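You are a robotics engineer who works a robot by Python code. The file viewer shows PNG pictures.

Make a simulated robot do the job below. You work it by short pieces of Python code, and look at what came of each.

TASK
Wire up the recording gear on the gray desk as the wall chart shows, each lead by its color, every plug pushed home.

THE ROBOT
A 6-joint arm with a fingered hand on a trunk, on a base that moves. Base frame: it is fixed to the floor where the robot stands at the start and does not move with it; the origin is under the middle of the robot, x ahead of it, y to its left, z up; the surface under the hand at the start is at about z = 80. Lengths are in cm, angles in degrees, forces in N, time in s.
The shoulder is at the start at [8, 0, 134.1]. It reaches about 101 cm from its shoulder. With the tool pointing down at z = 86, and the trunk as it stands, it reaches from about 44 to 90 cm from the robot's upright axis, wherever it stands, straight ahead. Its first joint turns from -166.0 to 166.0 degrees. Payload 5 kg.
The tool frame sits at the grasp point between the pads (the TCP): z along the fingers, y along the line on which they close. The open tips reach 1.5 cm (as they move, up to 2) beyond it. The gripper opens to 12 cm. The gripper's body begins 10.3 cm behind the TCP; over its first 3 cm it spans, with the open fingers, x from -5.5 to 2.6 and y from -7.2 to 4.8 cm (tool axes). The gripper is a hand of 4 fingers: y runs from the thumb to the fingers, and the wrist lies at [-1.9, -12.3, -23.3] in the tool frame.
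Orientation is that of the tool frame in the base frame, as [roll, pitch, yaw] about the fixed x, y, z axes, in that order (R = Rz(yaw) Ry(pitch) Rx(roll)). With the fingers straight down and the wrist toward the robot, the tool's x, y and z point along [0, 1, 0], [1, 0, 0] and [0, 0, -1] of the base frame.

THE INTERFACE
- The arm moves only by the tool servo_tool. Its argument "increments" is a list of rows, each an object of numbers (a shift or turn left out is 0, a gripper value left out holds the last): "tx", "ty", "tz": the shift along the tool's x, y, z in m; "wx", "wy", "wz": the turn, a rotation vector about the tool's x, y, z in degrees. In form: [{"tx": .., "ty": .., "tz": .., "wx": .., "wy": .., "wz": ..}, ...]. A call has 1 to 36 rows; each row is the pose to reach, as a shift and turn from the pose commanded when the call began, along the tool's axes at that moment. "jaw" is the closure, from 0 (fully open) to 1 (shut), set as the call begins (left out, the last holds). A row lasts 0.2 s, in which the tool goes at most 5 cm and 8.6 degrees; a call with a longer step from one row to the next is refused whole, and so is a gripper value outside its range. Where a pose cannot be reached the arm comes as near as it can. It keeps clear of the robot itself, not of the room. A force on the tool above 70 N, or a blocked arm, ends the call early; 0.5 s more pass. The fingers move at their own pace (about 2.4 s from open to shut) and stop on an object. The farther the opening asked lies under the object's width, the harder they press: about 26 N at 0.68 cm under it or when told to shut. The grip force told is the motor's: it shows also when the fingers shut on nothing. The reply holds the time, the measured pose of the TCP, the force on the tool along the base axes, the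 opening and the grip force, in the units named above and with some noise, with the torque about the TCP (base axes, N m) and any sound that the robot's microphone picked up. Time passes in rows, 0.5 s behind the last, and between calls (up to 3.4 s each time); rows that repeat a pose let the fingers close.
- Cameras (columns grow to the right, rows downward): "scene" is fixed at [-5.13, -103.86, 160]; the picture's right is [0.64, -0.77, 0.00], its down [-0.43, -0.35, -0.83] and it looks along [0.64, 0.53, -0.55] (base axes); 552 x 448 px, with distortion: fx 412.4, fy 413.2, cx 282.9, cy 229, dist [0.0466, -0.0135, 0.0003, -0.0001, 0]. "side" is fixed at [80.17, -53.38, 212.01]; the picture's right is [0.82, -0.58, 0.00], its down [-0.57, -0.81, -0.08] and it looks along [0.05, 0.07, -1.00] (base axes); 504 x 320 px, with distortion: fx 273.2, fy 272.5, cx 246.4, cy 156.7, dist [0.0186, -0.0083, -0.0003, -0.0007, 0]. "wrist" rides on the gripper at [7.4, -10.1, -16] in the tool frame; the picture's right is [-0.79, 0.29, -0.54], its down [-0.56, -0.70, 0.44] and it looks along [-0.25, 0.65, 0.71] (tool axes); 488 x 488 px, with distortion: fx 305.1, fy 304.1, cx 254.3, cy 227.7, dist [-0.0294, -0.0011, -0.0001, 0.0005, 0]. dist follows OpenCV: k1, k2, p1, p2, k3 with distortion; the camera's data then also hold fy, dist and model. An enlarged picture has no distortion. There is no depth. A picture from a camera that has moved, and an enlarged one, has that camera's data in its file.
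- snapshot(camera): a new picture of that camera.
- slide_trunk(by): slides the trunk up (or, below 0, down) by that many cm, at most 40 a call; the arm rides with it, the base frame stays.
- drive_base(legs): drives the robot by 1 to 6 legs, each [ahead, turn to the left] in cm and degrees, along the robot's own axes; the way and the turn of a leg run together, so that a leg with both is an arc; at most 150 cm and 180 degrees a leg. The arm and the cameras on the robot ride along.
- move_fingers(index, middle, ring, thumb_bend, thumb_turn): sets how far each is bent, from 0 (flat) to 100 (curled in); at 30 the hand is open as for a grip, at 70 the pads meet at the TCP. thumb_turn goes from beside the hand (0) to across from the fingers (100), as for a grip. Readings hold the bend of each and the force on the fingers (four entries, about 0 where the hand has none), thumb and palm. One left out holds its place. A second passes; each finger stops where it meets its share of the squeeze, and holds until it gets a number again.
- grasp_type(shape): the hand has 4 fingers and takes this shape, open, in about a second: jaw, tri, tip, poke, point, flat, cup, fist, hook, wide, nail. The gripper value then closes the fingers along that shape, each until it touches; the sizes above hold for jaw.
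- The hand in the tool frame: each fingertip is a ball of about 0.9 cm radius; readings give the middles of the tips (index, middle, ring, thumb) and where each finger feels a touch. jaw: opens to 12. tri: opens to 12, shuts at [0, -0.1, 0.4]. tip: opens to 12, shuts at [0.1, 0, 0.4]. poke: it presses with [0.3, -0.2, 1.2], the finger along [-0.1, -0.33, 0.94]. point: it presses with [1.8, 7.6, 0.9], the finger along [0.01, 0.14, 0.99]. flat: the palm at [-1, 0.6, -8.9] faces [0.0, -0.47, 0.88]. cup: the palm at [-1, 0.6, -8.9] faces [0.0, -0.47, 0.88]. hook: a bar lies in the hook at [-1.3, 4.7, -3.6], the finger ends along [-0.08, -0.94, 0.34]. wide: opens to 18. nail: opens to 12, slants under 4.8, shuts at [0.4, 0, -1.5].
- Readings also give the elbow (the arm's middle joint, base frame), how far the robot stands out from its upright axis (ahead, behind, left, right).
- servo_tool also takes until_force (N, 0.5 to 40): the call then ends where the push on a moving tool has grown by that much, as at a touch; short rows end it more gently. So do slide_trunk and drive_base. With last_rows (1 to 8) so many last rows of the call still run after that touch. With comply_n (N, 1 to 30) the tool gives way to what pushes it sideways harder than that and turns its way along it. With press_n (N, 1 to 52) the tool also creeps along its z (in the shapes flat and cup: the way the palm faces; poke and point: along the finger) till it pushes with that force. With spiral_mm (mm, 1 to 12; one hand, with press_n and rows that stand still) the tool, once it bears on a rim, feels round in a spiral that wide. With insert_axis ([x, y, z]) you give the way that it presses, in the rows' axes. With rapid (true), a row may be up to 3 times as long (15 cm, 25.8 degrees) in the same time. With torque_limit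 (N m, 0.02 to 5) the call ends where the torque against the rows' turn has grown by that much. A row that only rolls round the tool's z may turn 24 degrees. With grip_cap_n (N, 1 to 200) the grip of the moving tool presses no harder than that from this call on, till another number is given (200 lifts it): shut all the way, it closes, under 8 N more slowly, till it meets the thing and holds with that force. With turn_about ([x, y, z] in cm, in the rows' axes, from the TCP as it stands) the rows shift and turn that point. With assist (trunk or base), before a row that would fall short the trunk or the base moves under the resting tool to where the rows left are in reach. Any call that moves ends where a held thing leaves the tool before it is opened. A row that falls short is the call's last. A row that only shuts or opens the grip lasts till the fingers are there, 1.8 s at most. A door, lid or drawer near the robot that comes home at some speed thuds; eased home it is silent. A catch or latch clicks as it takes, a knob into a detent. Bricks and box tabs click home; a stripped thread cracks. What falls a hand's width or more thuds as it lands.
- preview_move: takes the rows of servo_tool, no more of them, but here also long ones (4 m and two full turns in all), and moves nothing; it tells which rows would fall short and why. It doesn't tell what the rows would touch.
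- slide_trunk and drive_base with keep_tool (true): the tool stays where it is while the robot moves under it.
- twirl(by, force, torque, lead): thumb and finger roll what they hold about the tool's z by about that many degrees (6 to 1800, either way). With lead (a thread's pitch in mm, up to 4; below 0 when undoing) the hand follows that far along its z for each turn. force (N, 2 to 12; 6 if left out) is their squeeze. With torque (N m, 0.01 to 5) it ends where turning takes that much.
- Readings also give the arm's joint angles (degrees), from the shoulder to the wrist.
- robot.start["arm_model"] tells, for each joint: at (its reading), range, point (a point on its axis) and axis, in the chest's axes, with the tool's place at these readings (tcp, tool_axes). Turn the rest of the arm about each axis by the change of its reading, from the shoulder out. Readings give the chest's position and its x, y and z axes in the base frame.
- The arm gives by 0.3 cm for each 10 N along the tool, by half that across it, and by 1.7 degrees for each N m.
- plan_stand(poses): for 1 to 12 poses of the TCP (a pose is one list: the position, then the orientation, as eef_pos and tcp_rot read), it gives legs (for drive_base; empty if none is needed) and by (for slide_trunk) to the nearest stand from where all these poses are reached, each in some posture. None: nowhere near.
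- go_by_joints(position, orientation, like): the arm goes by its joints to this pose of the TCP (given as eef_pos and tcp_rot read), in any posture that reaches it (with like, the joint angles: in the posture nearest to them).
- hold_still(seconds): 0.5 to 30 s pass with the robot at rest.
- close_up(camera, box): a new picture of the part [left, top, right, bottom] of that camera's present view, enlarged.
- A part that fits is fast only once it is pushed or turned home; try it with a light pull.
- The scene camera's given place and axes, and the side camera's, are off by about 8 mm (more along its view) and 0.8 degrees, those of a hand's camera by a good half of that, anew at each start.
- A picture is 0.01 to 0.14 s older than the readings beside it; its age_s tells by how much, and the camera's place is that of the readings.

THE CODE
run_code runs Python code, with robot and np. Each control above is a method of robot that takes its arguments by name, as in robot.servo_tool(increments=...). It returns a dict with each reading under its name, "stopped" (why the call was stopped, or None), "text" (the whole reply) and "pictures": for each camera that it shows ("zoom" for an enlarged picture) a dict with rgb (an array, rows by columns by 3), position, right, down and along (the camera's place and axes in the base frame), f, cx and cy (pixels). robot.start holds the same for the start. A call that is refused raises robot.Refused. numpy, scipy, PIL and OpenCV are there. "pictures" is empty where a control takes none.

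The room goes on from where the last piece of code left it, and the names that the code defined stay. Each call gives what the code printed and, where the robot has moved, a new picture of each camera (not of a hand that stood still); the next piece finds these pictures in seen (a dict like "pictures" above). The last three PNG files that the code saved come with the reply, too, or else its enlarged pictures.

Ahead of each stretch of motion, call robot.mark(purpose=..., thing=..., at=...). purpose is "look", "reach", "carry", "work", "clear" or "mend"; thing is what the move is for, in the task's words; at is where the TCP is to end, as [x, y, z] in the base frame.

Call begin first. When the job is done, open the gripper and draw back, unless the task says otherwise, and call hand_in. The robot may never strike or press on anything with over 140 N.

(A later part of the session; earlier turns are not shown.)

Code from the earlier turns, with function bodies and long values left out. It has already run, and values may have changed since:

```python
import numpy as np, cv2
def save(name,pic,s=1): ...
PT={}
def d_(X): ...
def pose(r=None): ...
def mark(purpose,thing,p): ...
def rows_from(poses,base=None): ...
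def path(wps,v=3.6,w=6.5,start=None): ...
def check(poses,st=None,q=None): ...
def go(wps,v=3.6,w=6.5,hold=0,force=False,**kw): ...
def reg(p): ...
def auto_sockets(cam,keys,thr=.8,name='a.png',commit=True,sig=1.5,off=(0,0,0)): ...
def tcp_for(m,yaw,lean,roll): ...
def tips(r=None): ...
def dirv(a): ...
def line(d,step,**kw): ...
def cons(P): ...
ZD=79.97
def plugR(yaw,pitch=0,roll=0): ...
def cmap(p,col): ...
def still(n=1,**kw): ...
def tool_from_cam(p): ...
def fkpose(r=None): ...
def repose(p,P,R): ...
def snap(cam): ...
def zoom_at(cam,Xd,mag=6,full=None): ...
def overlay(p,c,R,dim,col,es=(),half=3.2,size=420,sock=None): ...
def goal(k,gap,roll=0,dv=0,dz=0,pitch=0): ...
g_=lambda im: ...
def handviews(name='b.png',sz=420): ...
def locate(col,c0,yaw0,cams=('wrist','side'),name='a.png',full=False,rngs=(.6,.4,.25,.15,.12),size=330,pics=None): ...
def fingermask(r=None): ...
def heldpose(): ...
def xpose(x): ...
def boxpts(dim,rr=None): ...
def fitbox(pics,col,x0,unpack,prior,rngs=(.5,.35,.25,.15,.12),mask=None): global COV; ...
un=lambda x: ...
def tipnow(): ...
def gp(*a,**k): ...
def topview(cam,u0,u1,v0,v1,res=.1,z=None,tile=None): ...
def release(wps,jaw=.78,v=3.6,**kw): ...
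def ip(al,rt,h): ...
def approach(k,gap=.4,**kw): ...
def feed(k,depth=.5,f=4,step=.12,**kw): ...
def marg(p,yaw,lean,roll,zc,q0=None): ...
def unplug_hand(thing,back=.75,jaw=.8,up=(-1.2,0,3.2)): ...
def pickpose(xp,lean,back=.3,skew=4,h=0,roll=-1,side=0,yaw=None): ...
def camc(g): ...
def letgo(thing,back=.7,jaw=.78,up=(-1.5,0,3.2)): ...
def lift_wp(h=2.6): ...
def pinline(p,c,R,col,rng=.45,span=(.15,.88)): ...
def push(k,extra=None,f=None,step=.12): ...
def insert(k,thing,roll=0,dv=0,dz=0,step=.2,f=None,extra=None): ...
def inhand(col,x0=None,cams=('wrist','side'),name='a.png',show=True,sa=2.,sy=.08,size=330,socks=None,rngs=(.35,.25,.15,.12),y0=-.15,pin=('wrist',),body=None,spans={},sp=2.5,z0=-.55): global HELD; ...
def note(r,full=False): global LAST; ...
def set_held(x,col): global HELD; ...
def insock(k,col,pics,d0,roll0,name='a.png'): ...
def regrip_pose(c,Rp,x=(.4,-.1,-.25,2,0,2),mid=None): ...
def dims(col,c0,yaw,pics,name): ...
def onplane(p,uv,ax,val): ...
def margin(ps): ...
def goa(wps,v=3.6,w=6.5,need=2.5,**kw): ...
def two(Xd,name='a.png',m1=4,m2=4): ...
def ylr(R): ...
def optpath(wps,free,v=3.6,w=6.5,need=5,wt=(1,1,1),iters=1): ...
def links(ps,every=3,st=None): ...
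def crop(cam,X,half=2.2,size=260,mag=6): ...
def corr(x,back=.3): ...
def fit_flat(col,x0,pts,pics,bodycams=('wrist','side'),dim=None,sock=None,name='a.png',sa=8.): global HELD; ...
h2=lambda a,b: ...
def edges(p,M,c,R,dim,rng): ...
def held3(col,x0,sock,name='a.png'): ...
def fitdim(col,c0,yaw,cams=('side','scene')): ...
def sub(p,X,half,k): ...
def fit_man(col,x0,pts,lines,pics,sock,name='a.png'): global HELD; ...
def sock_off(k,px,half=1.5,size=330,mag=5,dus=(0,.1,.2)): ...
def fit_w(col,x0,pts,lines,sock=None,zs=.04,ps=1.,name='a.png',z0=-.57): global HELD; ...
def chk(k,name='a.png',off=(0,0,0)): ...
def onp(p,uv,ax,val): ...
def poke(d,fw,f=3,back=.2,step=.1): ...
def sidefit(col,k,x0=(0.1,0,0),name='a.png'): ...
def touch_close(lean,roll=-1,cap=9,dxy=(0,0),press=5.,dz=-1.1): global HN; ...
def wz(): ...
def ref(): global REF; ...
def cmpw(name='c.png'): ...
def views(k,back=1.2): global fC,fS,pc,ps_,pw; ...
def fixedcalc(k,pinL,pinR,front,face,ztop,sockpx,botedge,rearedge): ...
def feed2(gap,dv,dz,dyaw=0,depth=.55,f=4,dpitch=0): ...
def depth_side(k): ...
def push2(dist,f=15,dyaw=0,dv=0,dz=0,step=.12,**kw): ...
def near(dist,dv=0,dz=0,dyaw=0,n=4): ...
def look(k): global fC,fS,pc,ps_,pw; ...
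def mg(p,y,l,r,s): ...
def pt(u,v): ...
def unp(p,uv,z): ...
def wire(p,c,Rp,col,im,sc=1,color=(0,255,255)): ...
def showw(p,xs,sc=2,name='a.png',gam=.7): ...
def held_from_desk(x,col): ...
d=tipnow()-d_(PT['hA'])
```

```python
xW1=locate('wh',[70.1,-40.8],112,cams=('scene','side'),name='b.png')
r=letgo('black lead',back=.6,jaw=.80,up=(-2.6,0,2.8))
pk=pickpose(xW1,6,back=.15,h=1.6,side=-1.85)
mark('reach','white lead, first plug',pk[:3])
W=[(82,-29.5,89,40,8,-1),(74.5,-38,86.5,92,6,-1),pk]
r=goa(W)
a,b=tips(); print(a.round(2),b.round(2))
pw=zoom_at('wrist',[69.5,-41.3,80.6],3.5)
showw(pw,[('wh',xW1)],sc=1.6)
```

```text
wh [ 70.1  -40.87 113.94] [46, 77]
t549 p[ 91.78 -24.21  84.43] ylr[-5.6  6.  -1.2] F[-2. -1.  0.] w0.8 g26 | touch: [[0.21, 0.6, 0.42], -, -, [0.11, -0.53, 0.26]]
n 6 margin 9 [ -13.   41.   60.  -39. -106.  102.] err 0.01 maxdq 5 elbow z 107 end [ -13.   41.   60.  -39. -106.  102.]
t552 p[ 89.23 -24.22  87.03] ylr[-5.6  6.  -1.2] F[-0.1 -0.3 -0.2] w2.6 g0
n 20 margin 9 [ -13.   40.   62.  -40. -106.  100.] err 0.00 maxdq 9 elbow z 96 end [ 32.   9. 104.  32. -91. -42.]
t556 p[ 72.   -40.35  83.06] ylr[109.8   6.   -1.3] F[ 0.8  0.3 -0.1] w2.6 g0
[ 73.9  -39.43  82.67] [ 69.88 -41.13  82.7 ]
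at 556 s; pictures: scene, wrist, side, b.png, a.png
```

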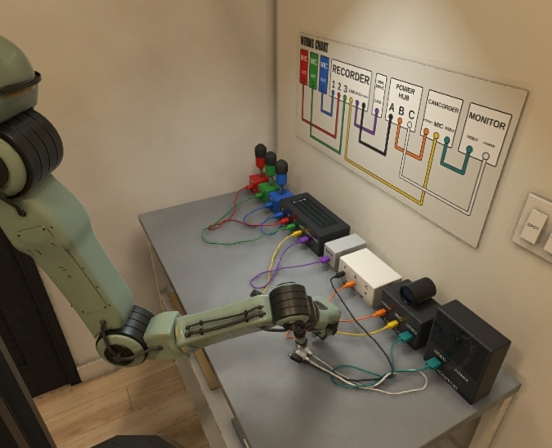

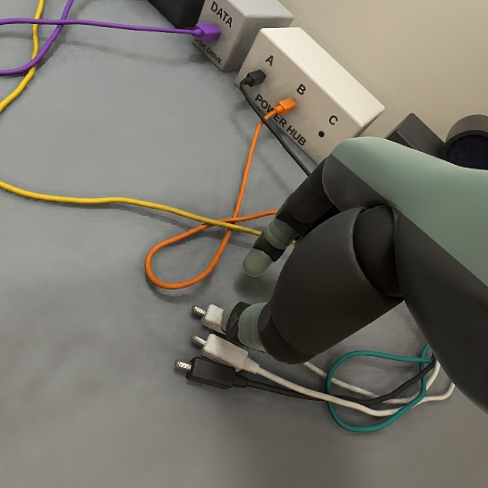

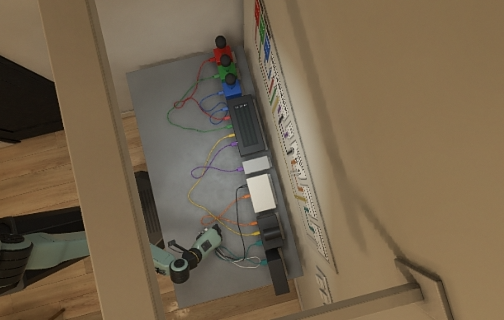

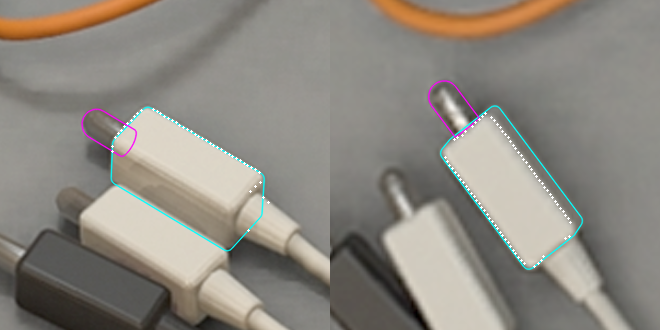

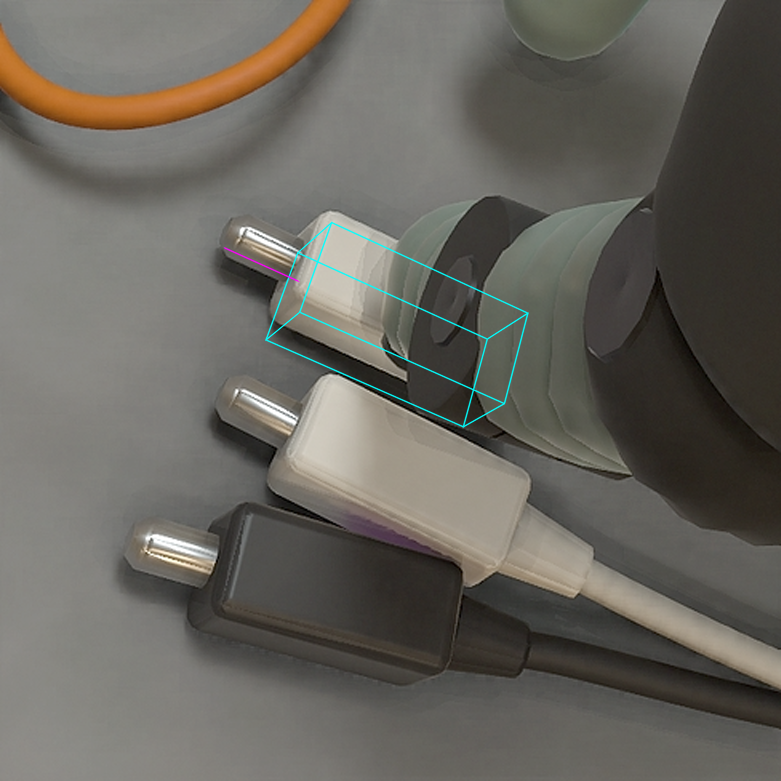

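```python
n=dirv(24); P,R=pose()
mark('work','white lead, first plug (slide it clear of its neighbour)',P+n*2.4+[0,0,-.65])
r=line(n*.15+[0,0,-1.0],.14,until_force=2.0)
a,b=tips(); print(a.round(2),b.round(2),r['finger_forces'] if 'finger_forces' in r else [k for k in r.keys()])
if b[2]>81.8:
    P,R=pose()
    ps=[(P+n*s,R) for s in (.25,.7,1.3,1.9,2.25,2.35)]+[(P+n*2.3+[0,0,.35],R)]
    r=note(robot.servo_tool(increments=rows_from(ps)))
a,b=tips(); print(a.round(2),b.round(2))
pw=zoom_at('wrist',[71,-40.8,80.6],3.5)
showw(pw,[('wh',[70.24+2.1*n[0],-40.8+2.1*n[1],112])],sc=1.6)
save('b.png',topview('scene',64,78,-48,-34,res=.03))
```

```text
t557 p[ 72.04 -40.42  82.67] ylr[110.2   6.   -1.2] F[0.2 0.3 1.9] w2.4 g0 STOP:force | touch: [-, -, -, [-0.69, -2.39, 1.48]]
[ 73.93 -39.48  82.27] [ 69.96 -41.14  82.15] ['stopped', 'text', 'time_s', 'eef_pos', 'tcp_rot', 'ft_force', 'wrist_torque', 'gripper_width', 'gripper_force', 'shape', 'bend', 'finger forces', 'fingertips', 'touch', 'joint angles', 'elbow', "joints allow a turn about the tool's z of", 'trunk travel left (down, up)', 'robot x, y, heading', 'stands out', 'chest position', 'chest axes', 'stopped in row 5', 'pictures']
t559 p[ 74.02 -39.43  83.18] ylr[110.3   5.9  -1.3] F[ 0.  -0.6  0.9] w2.6 g0
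[ 75.91 -38.49  82.79] [ 71.99 -40.2   82.93]
at 559 s; pictures: scene, wrist, side, a.png, b.png
```

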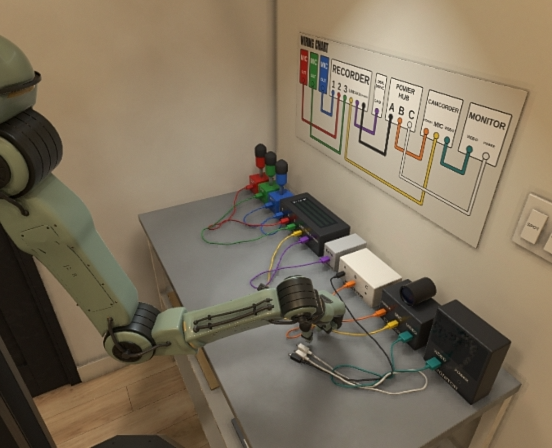

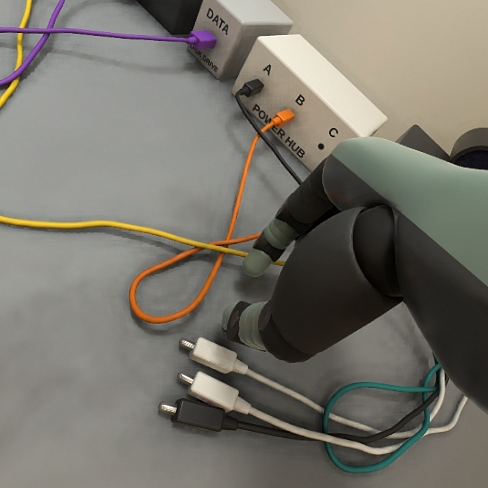

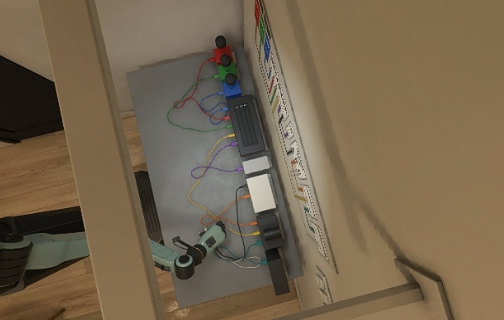

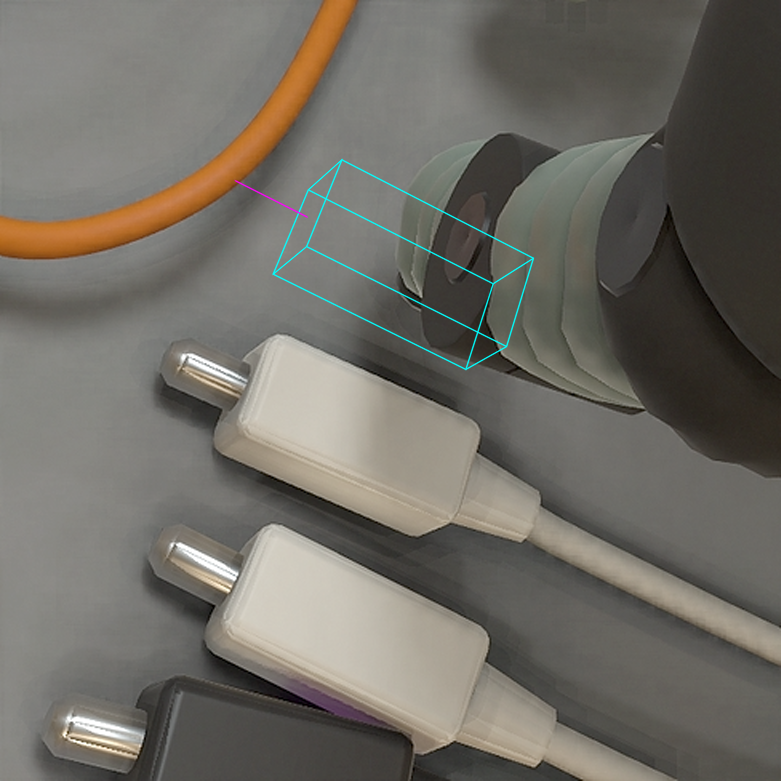

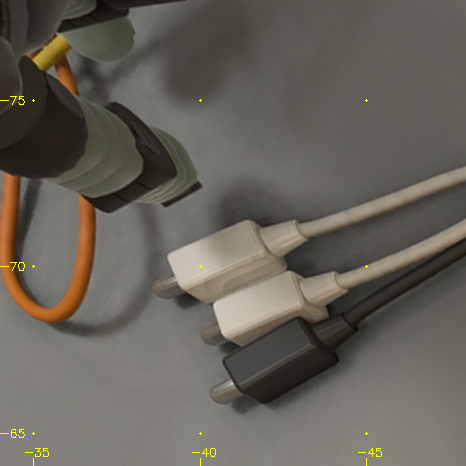

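```python
def U(pts,sc,z): return np.array([unp(pw,(np.array(q)+.5)/sc-.5,z) for q in pts])
zt=ZD+1.12
Q1=U([(277,336),(239,427),(480,420),(455,520)],1.6,zt); Q2=U([(272,524),(222,628),(490,630),(455,735)],1.6,zt); Q3=U([(176,677),(413,738)],1.6,zt)
def fromq(Q):
    c=Q.mean(0); d=(Q[0]+Q[1]-Q[2]-Q[3])/2; return np.r_[c,np.degrees(np.arctan2(d[1],d[0]))],np.linalg.norm(d),np.linalg.norm(Q[0]-Q[1])
print(fromq(Q1),fromq(Q2))
x1=fromq(Q1)[0]; e=dirv(x1[2])[:2]; n2=dirv(x1[2]-90)[:2]
for Q in (Q1,Q2,Q3): print(np.round([[(q-x1[:2])@e,(q-x1[:2])@n2] for q in Q],2).tolist())
showw(pw,[('wh',x1),('wh',fromq(Q2)[0])],sc=1.6)
save('b.png',np.hstack([crop('scene',[72,-40.2,82.6],half=3,size=500),crop('side',[69,-41.5,80.6],half=3,size=500)]))
```

```text
(array([ 70.21, -40.78, 114.57]), np.float64(2.6779069775040223), np.float64(1.0620350263611391)) (array([ 68.71, -42.17, 111.18]), np.float64(2.769777100711249), np.float64(1.0986726406174427))
[[1.31, 0.53], [1.37, -0.53], [-1.33, 0.57], [-1.35, -0.57]]
[[0.67, -1.31], [0.83, -2.4], [-2.07, -1.48], [-1.96, -2.55]]
[[1.12, -2.95], [-1.51, -2.72]]
at 559 s; pictures: a.png, b.png
```

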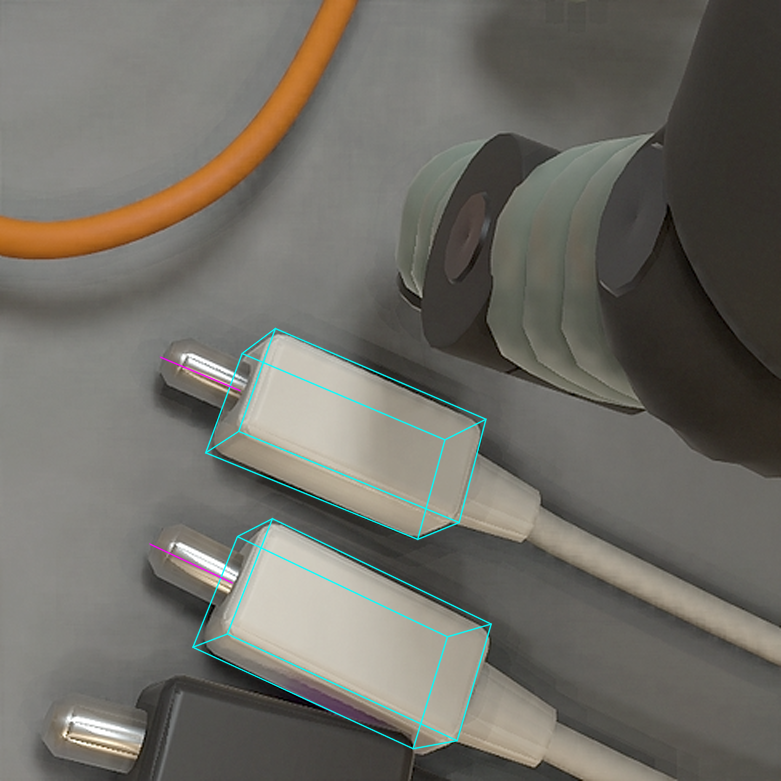

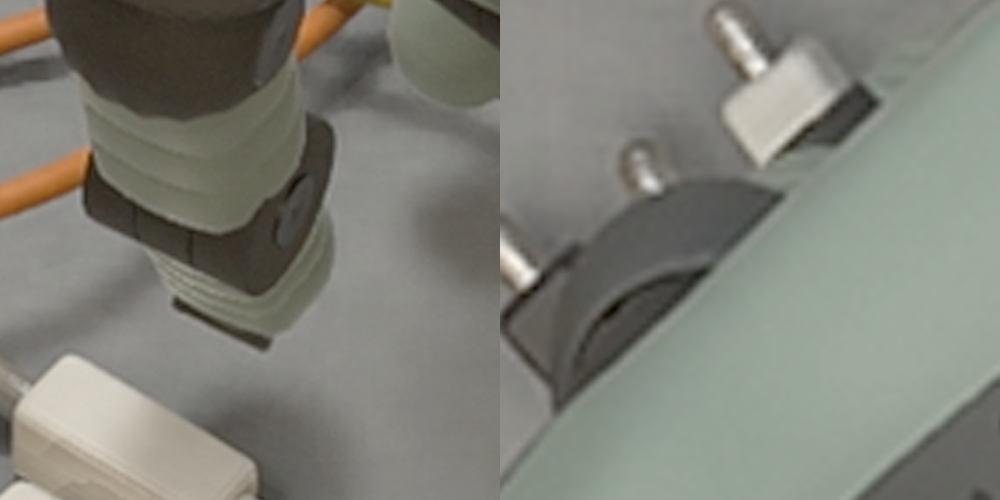

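```python
xW1=np.array([70.21,-40.78,114.5]); n=dirv(xW1[2]-90); e=dirv(xW1[2]); c0=np.r_[xW1[:2],0]
a,b=tips(); P,R=pose()
ds=-.3-((a+b)/2-c0)@e; dl=-.74-(b-c0)@n; print(ds,dl)
mark('reach','white lead, first plug',pickpose(xW1,6,back=.3)[:3])
T=P+e*ds+n*dl
ps=[(P+(T-P)*k+[0,0,dz],R) for k,dz in [(.15,0),(.4,0),(.68,-.03),(.9,-.12),(1,-.3)]]+[(T+[0,0,-dz],R) for dz in np.arange(.42,1.3,.11)]
r=note(robot.servo_tool(increments=rows_from(ps),until_force=2.0))
a,b=tips(); print(b.round(2),'lat',((b-c0)@n).round(2))
if b[2]<82.13:
    P,R=pose()
    ps=[(P-n*l+[0,0,dz],R) for l,dz in [(.15,.02),(.35,0),(.55,-.08),(.75,-.2),(.95,-.38),(1.15,-.55)]]
    r=note(robot.servo_tool(increments=rows_from(ps),until_force=4.0))
    a,b=tips(); print(b.round(2),'lat',((b-c0)@n).round(2))
pw=zoom_at('wrist',[69.5,-41.3,80.6],3.5)
showw(pw,[('wh',xW1)],sc=1.6)
save('b.png',topview('scene',62,76,-48,-34,res=.03))
```

```text
-0.05167285719270087 -2.600642250366554
t562 p[ 71.83 -40.45  82.51] ylr[110.3   6.1  -1.2] F[0.1 0.4 0.6] w2.6 g0 STOP:force | touch: [-, -, -, [-0.08, -2.15, 1.24]]
[ 69.8  -41.22  82.26] lat -0.56
at 562 s; pictures: scene, wrist, side, a.png, b.png
```

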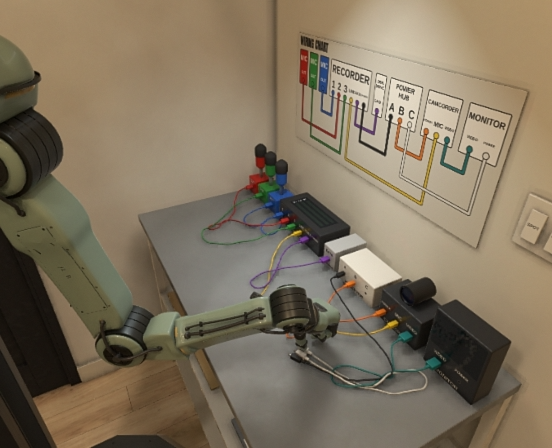

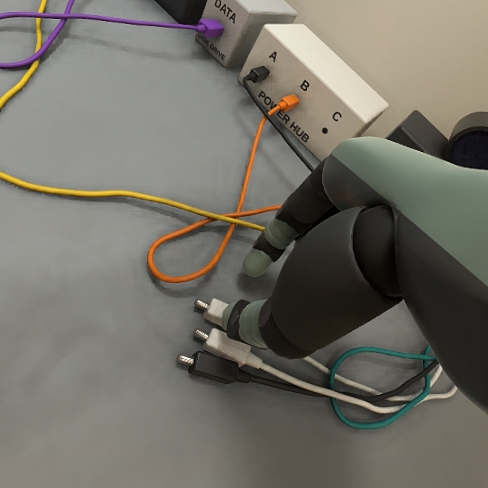

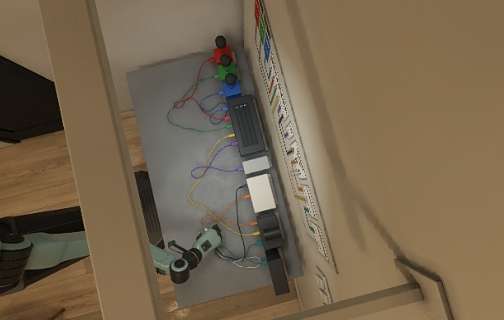

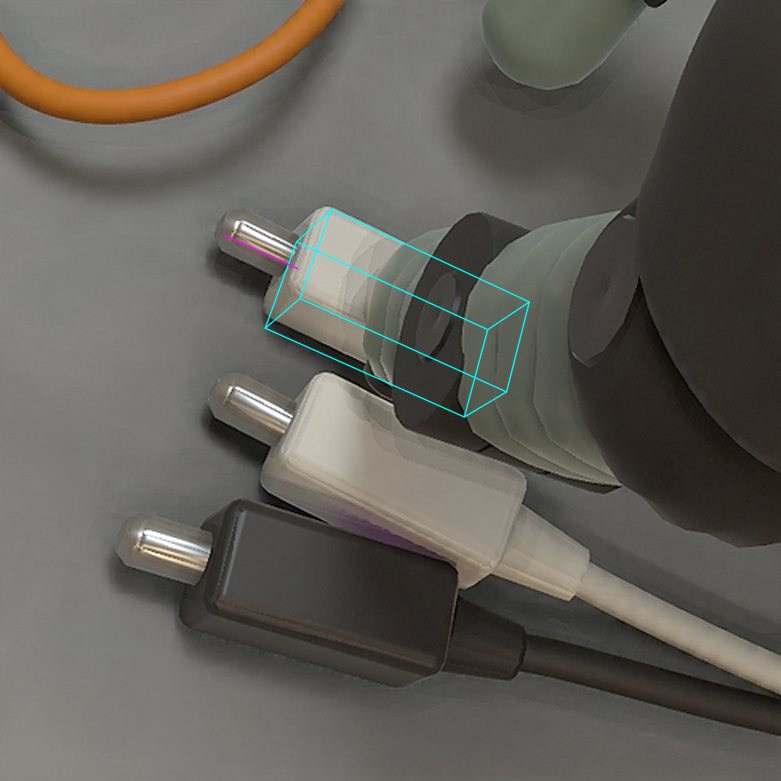

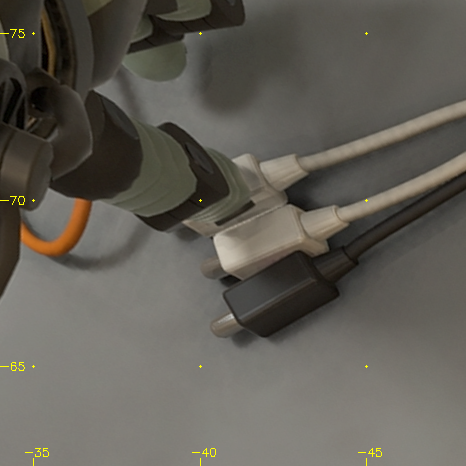

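```python
P,R=pose()
ps=[(P-n*l+[0,0,dz],R) for l,dz in [(.15,.03),(.35,.02),(.55,-.05),(.75,-.15),(.95,-.3),(1.15,-.5),(1.3,-.65)]]
r=note(robot.servo_tool(increments=rows_from(ps),until_force=4.5))
a,b=tips(); print(b.round(2),'lat',((b-c0)@n).round(2))
pw=zoom_at('wrist',[69.5,-41.3,80.6],3.5)
showw(pw,[('wh',xW1)],sc=1.6)
save('b.png',topview('scene',62,76,-48,-34,res=.03))
```

```text
t564 p[ 70.54 -41.    81.8 ] ylr[110.2   5.9  -1.4] F[-0.4  0.7 -0.1] w2.4 g0
[ 68.47 -41.76  81.3 ] lat -1.99
at 564 s; pictures: scene, wrist, side, a.png, b.png
```

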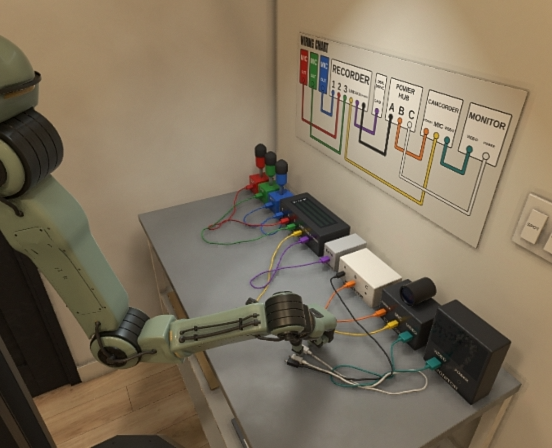

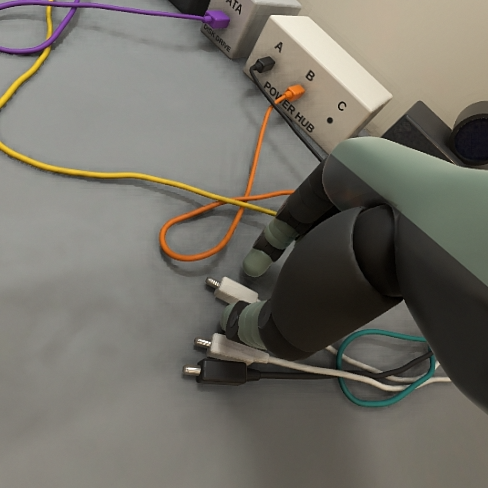

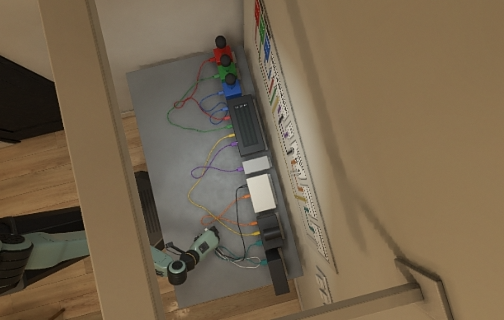

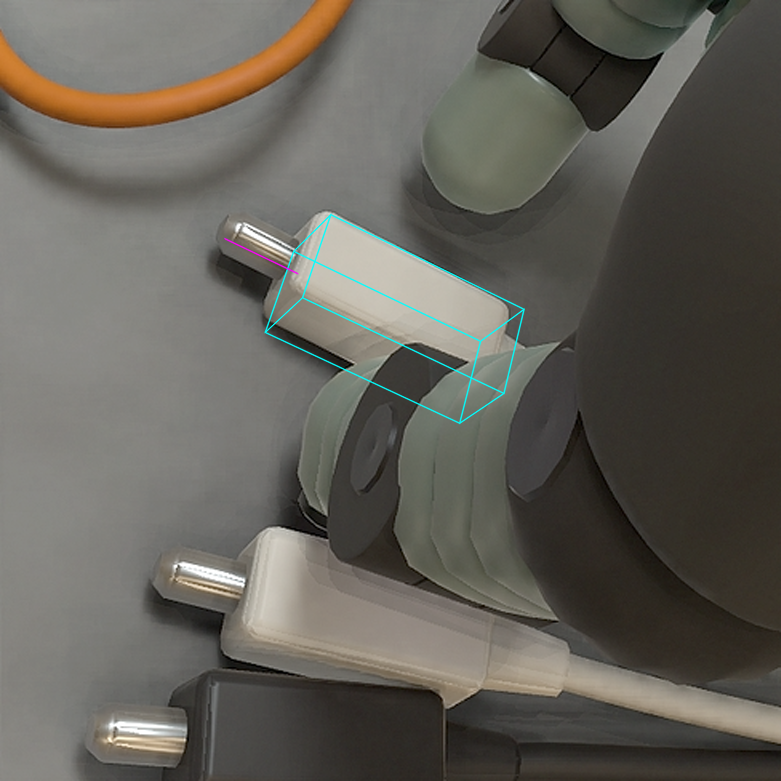

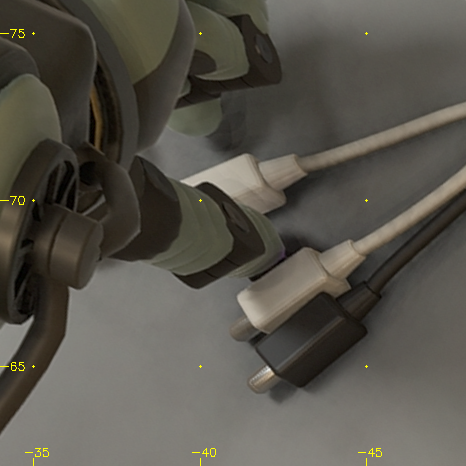

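```python
ok=touch_close(6,dz=-.8); print(ok)
pw=zoom_at('wrist',[70.2,-40.5,80.6],4.5)
showw(pw,[('wh',xW1)],sc=2)
```

```text
t565 p[ 70.52 -41.05  81.57] ylr[110.1   6.   -1.1] F[-0.1  0.1  0.3] w2.4 g0 STOP:force | touch: [-, -, -, [-0.72, -2.43, 1.36]]
tips [ 72.41 -40.11  81.17] [ 68.46 -41.81  81.09]
t567 p[ 70.57 -41.09  81.55] ylr[110.1   6.   -1.1] F[-0.4 -0.   5.2] w0.7 g9 | touch: [[0.16, 0.68, 0.57], -, -, [0.09, -0.8, 0.64]]
True
at 567 s; pictures: scene, wrist, side, a.png
```

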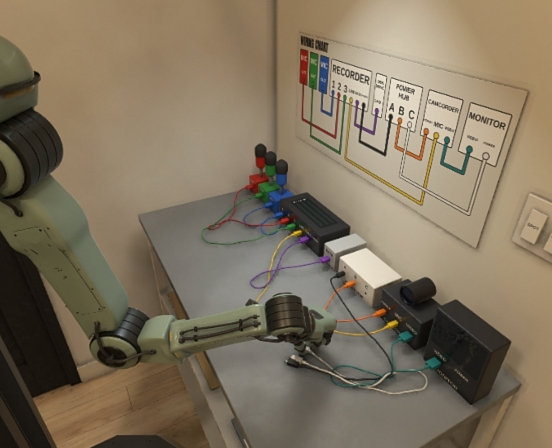

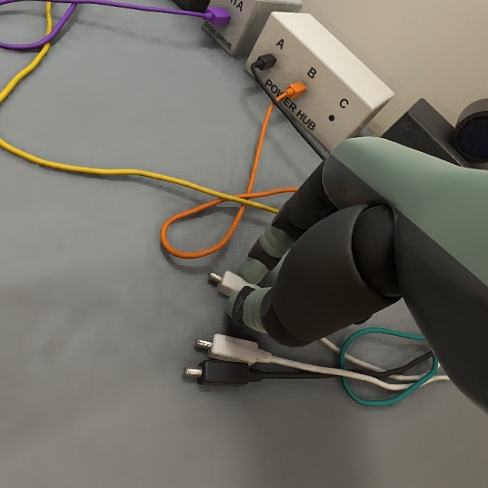

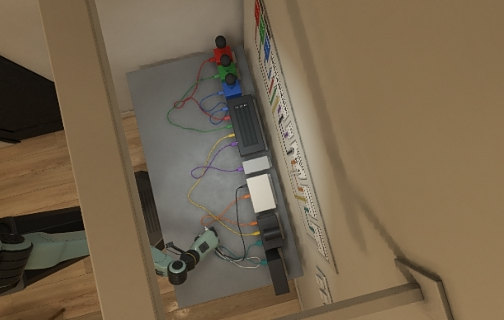

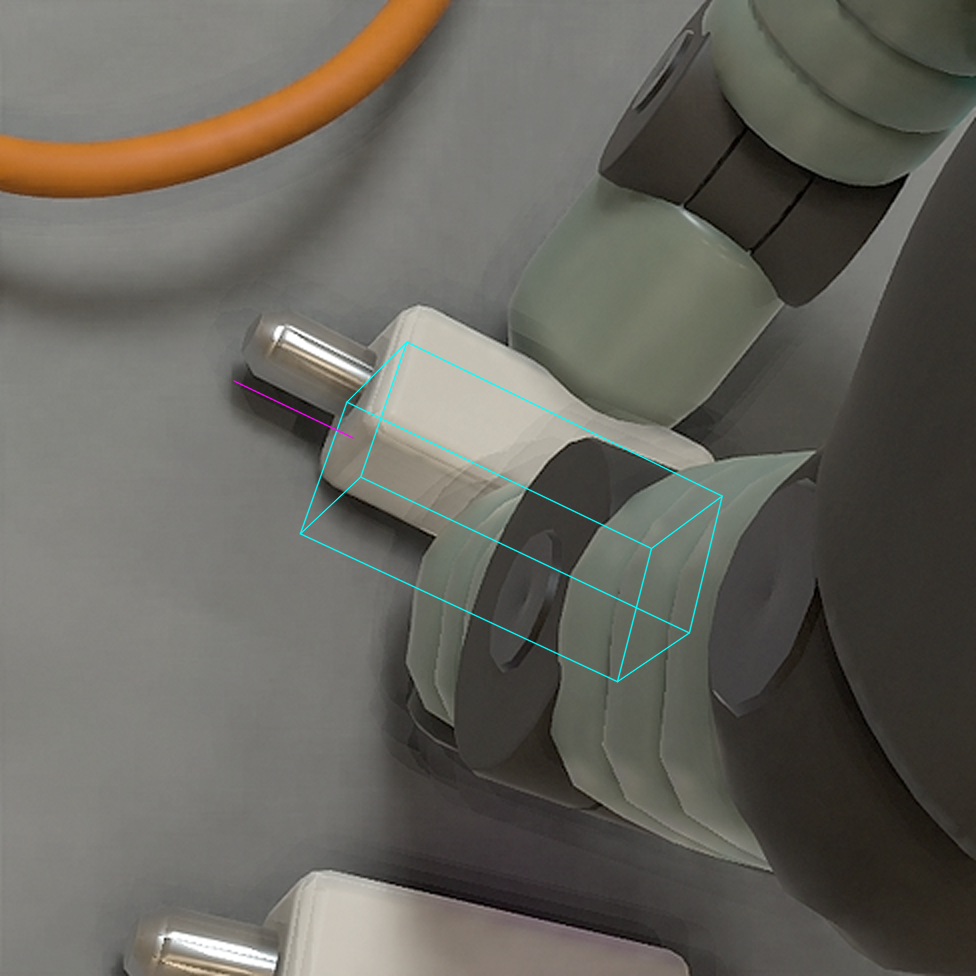

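```python
def from_pin(tip,base,far,sc=2):
    A,B=U([tip,base],sc,ZD+.57); C,E=U(far,sc,ZD+1.12)
    y1=np.degrees(np.arctan2(*(A-B)[::-1])); y2=np.degrees(np.arctan2(*(C-E)[::-1])); print(A,B,y1,y2)
    yw=(y1+2*y2)/3; return np.r_[A-dirv(yw)[:2]*(2.75/2+1.0),yw]
x=from_pin((247,337),(358,392),[(428,306),(702,443)]); print(x)
showw(pw,[('wh',x)],sc=1.5)
xh=held_from_desk(x,'wh'); ref()
g=goal('hC',2.0); print(np.round(g,2))
W=[lift_wp(2.6),(74,-39,87.2,80,8,-1),(80,-36.3,88.3,36,8,-1),(86,-34.8,86.6,3,7,-1),g]
ps=path(W); check(ps); links(ps)
```

```text
[ 69.57 -38.44] [ 69.95 -39.3 ] 113.80622421030247 114.14245769823644
[ 70.53 -40.61 114.03]
held [ 0.31 -0.12 -0.6   3.93  0.01  0.09]
[ 89.03 -34.13  84.44  -3.38   6.    -1.09]
n 21 margin 15 [  -3.   30.   79.  -39. -100.   85.] err 0.01 maxdq 11 elbow z 95 end [ -4.  36.  64. -39. -99.  94.]
0 [ 71. -41.  82.] [110.   6.  -1.] [ 34.   8. 104.  33. -91. -44.] elb [ 32. -32.  96.] wr [ 60. -50. 105.] cam [ 59. -39.  99.]
3 [ 72. -40.  86.] [96.  7. -1.] [ 30.   8. 112.  26. -90. -26.] elb [ 32. -31.  96.] wr [ 60. -46. 109.] cam [ 61. -36. 103.]
6 [ 74. -39.  87.] [78.  8. -1.] [ 23.   6. 115.  12. -85.  -4.] elb [ 32. -30.  95.] wr [ 61. -41. 110.] cam [ 65. -32. 104.]
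9 [ 77. -38.  88.] [59.  8. -1.] [ 14.   7. 115.  -5. -84.  20.] elb [ 33. -29.  96.] wr [ 63. -35. 111.] cam [ 70. -28. 105.]
12 [ 79. -36.  88.] [40.  8. -1.] [  6.  12. 110. -21. -89.  43.] elb [ 36. -28.  96.] wr [ 67. -30. 111.] cam [ 77. -25. 105.]
15 [ 82. -36.  88.] [21.  8. -1.] [  0.  19.  99. -33. -95.  63.] elb [ 41. -26.  98.] wr [ 73. -26. 111.] cam [ 83. -24. 105.]
18 [ 86. -35.  86.] [ 2.  7. -1.] [  -3.   30.   79.  -39. -100.   85.] elb [ 48. -25. 102.] wr [ 81. -22. 109.] cam [ 91. -24. 103.]
20 [ 89. -34.  84.] [-3.  6. -1.] [ -4.  36.  64. -39. -99.  94.] elb [ 51. -24. 105.] wr [ 85. -21. 107.] cam [ 95. -24. 101.]
at 567 s; pictures: a.png
```

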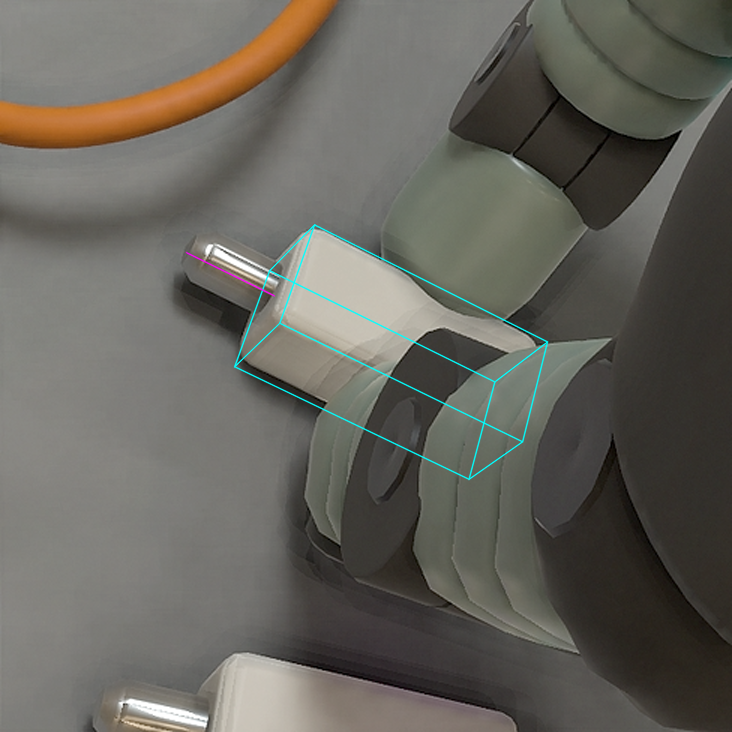

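```python
mark('carry','white lead plug to power hub socket C',g[:3])
r=go(W,v=3.0,w=6.5)
cmpw('c.png')
save('b.png',topview('scene',56,96,-74,-18,res=.06))
print(tipnow()-d_(PT['hC']))
```

```text
n 21 margin 15 [  -3.   31.   77.  -39. -100.   86.] err 0.01 maxdq 10 elbow z 95 end [ -4.  36.  64. -39. -99.  94.]
t572 p[ 89.1  -34.06  84.23] ylr[-3.5  6.  -1.1] F[ 0.5 -0.8 -0.2] w0.7 g9 | touch: [[0.04, 0.58, 0.49], -, -, [0.12, -0.58, 0.42]]
[-1.93  0.05 -0.21]
at 572 s; pictures: scene, wrist, side, c.png, b.png
```

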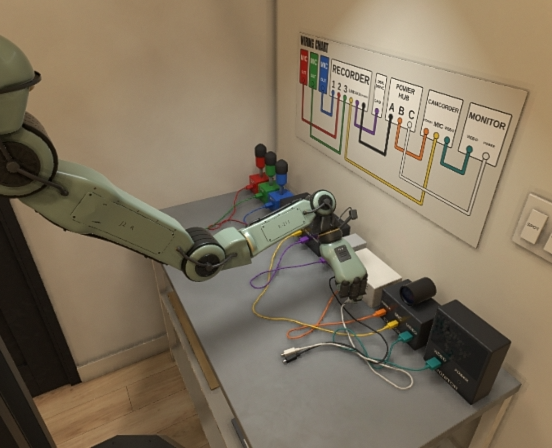

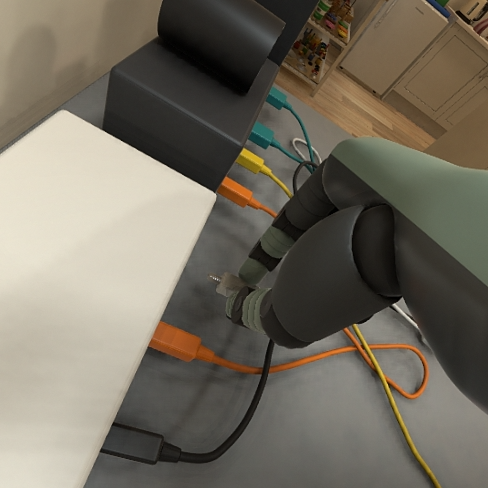

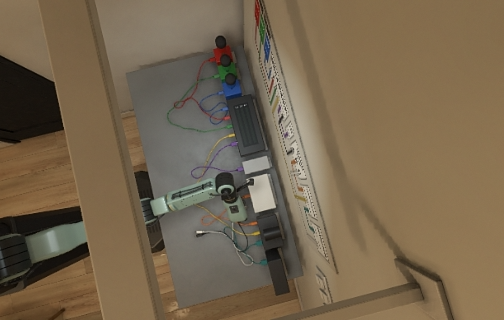

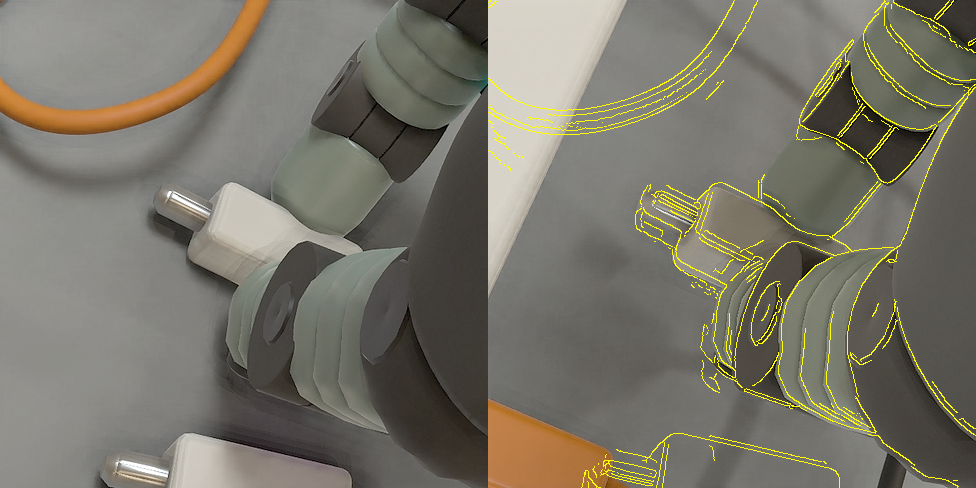

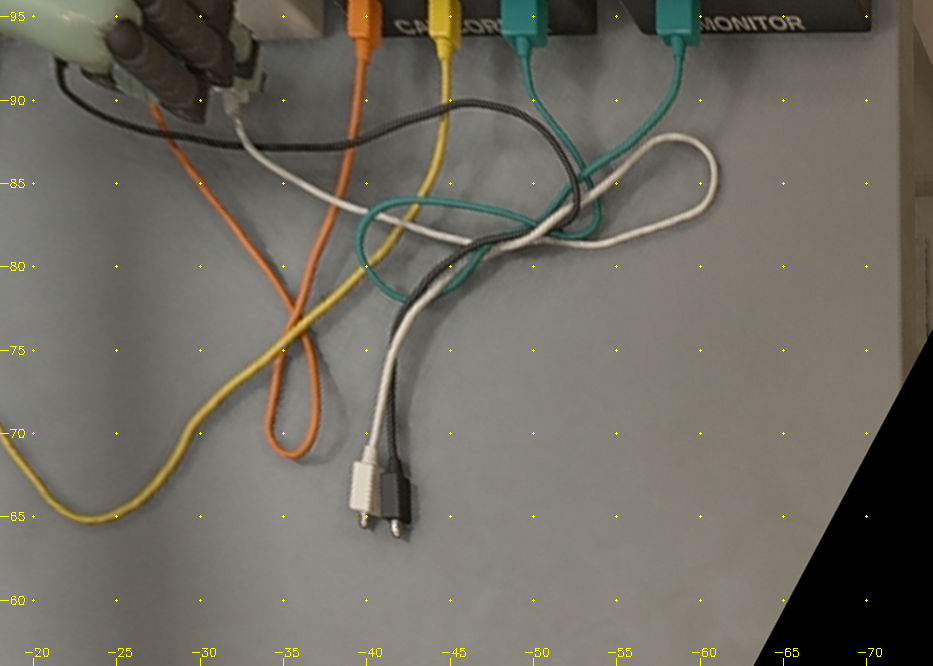

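```python
mark('work','white lead plug into power hub socket C',goal('hC',-1.0)[:3])
near(1.55,dv=.03,dz=.1)
look('hC')
```

```text
t573 p[ 90.67 -33.9   84.22] ylr[-3.4  6.  -0.9] F[-1.4 -0.2 -0.5] w0.7 g9 | touch: [[0.09, 0.57, 0.59], -, -, [0.11, -0.62, 0.38]]
tip-sock [-0.37  0.22 -0.22]
at 573 s; pictures: scene, wrist, side, a.png
```

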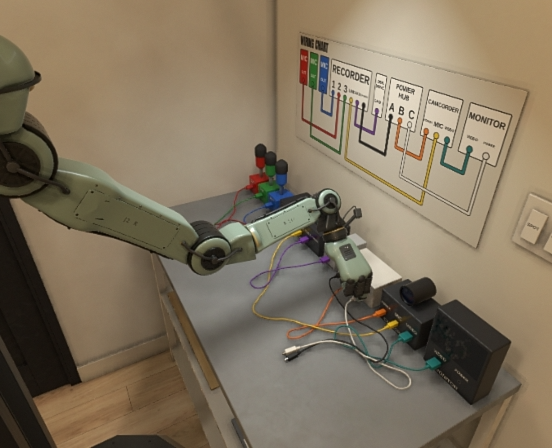

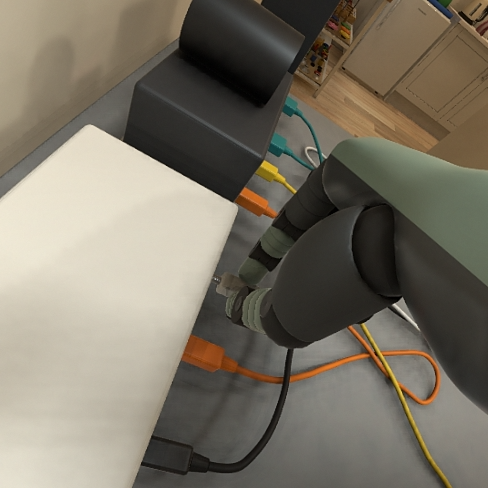

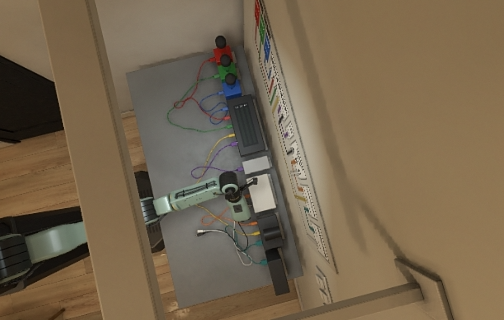

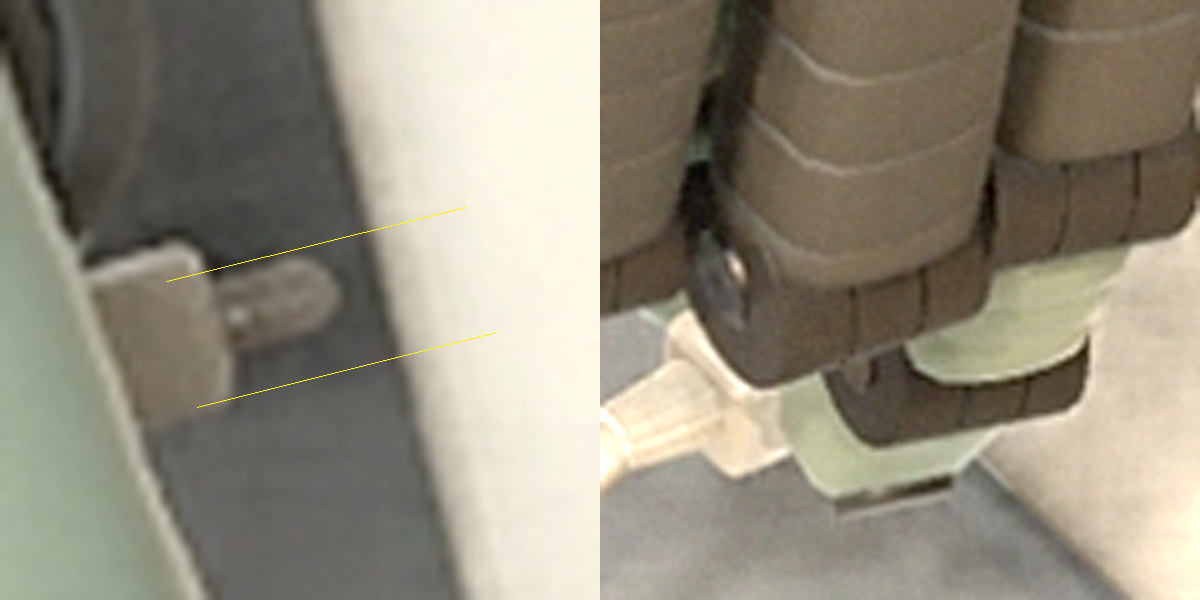

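```python
r=feed2(.4,-.11,.16,f=4.5,depth=.65)
d=tipnow()-d_(PT['hC']); print(d)
if d[0]>.25:
    r=push2(1.35,f=15,grip_cap_n=200); print(tipnow()-d_(PT['hC']))
look('hC')
```

```text
t576 p[ 91.44 -34.18  84.34] ylr[-3.4  6.  -0.9] F[-0.9 -0.4 -0.4] w0.7 g9 STOP:force | touch: [[0.14, 0.7, 0.5], -, -, [0.1, -0.45, 0.37]]
[ 0.4  -0.06 -0.1 ]
t578 p[ 91.92 -34.15  84.46] ylr[-3.8  5.4 -1.2] F[-4.5 -1.8  0.3] w0.5 g26 STOP:force | touch: [[0.21, 0.8, 0.46], -, -, [-0.08, -0.39, 0.24]]
[ 0.87 -0.06 -0.01]
tip-sock [ 0.87 -0.06 -0.01]
at 579 s; pictures: scene, wrist, side, a.png
```

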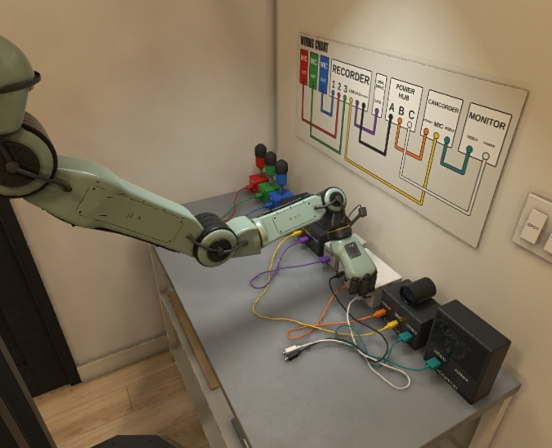

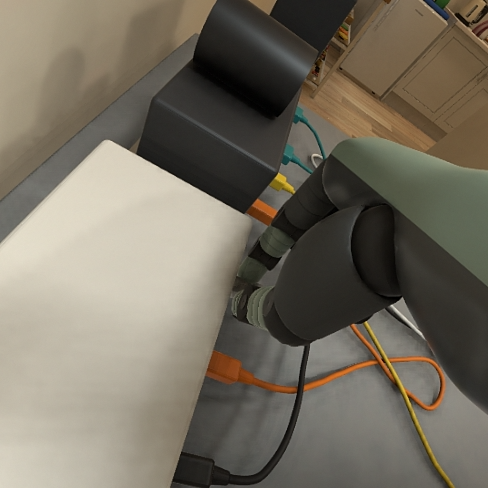

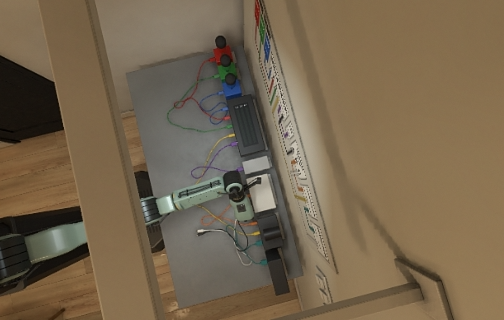

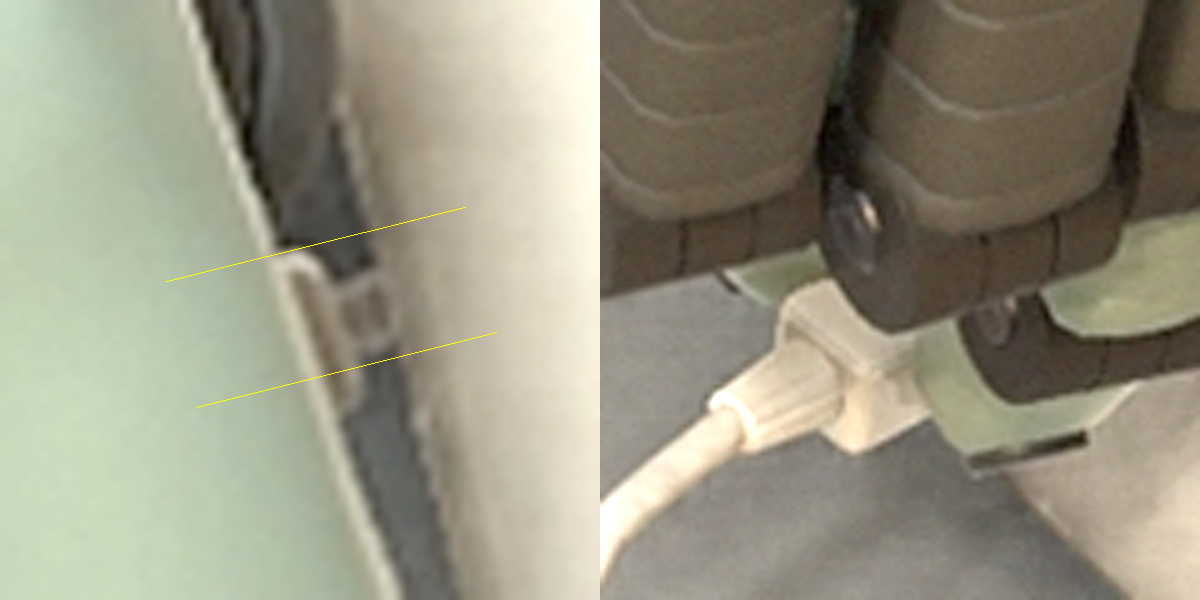

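```python
mark('mend','white lead plug in power hub socket C (straighten)',pose()[0]+[0,.3,0])
near(-.08,dv=0,dz=0,dyaw=-6)
look('hC')
```

```text
t580 p[ 91.96 -33.99  84.6 ] ylr[-9.7  5.9 -1. ] F[-3.8 -3.8  0.1] w0.5 g25 | touch: [[0.15, 0.77, 0.46], -, -, [-0.18, -0.3, 0.27]]
tip-sock [ 0.9  -0.19  0.15]
at 580 s; pictures: scene, wrist, side, a.png
```

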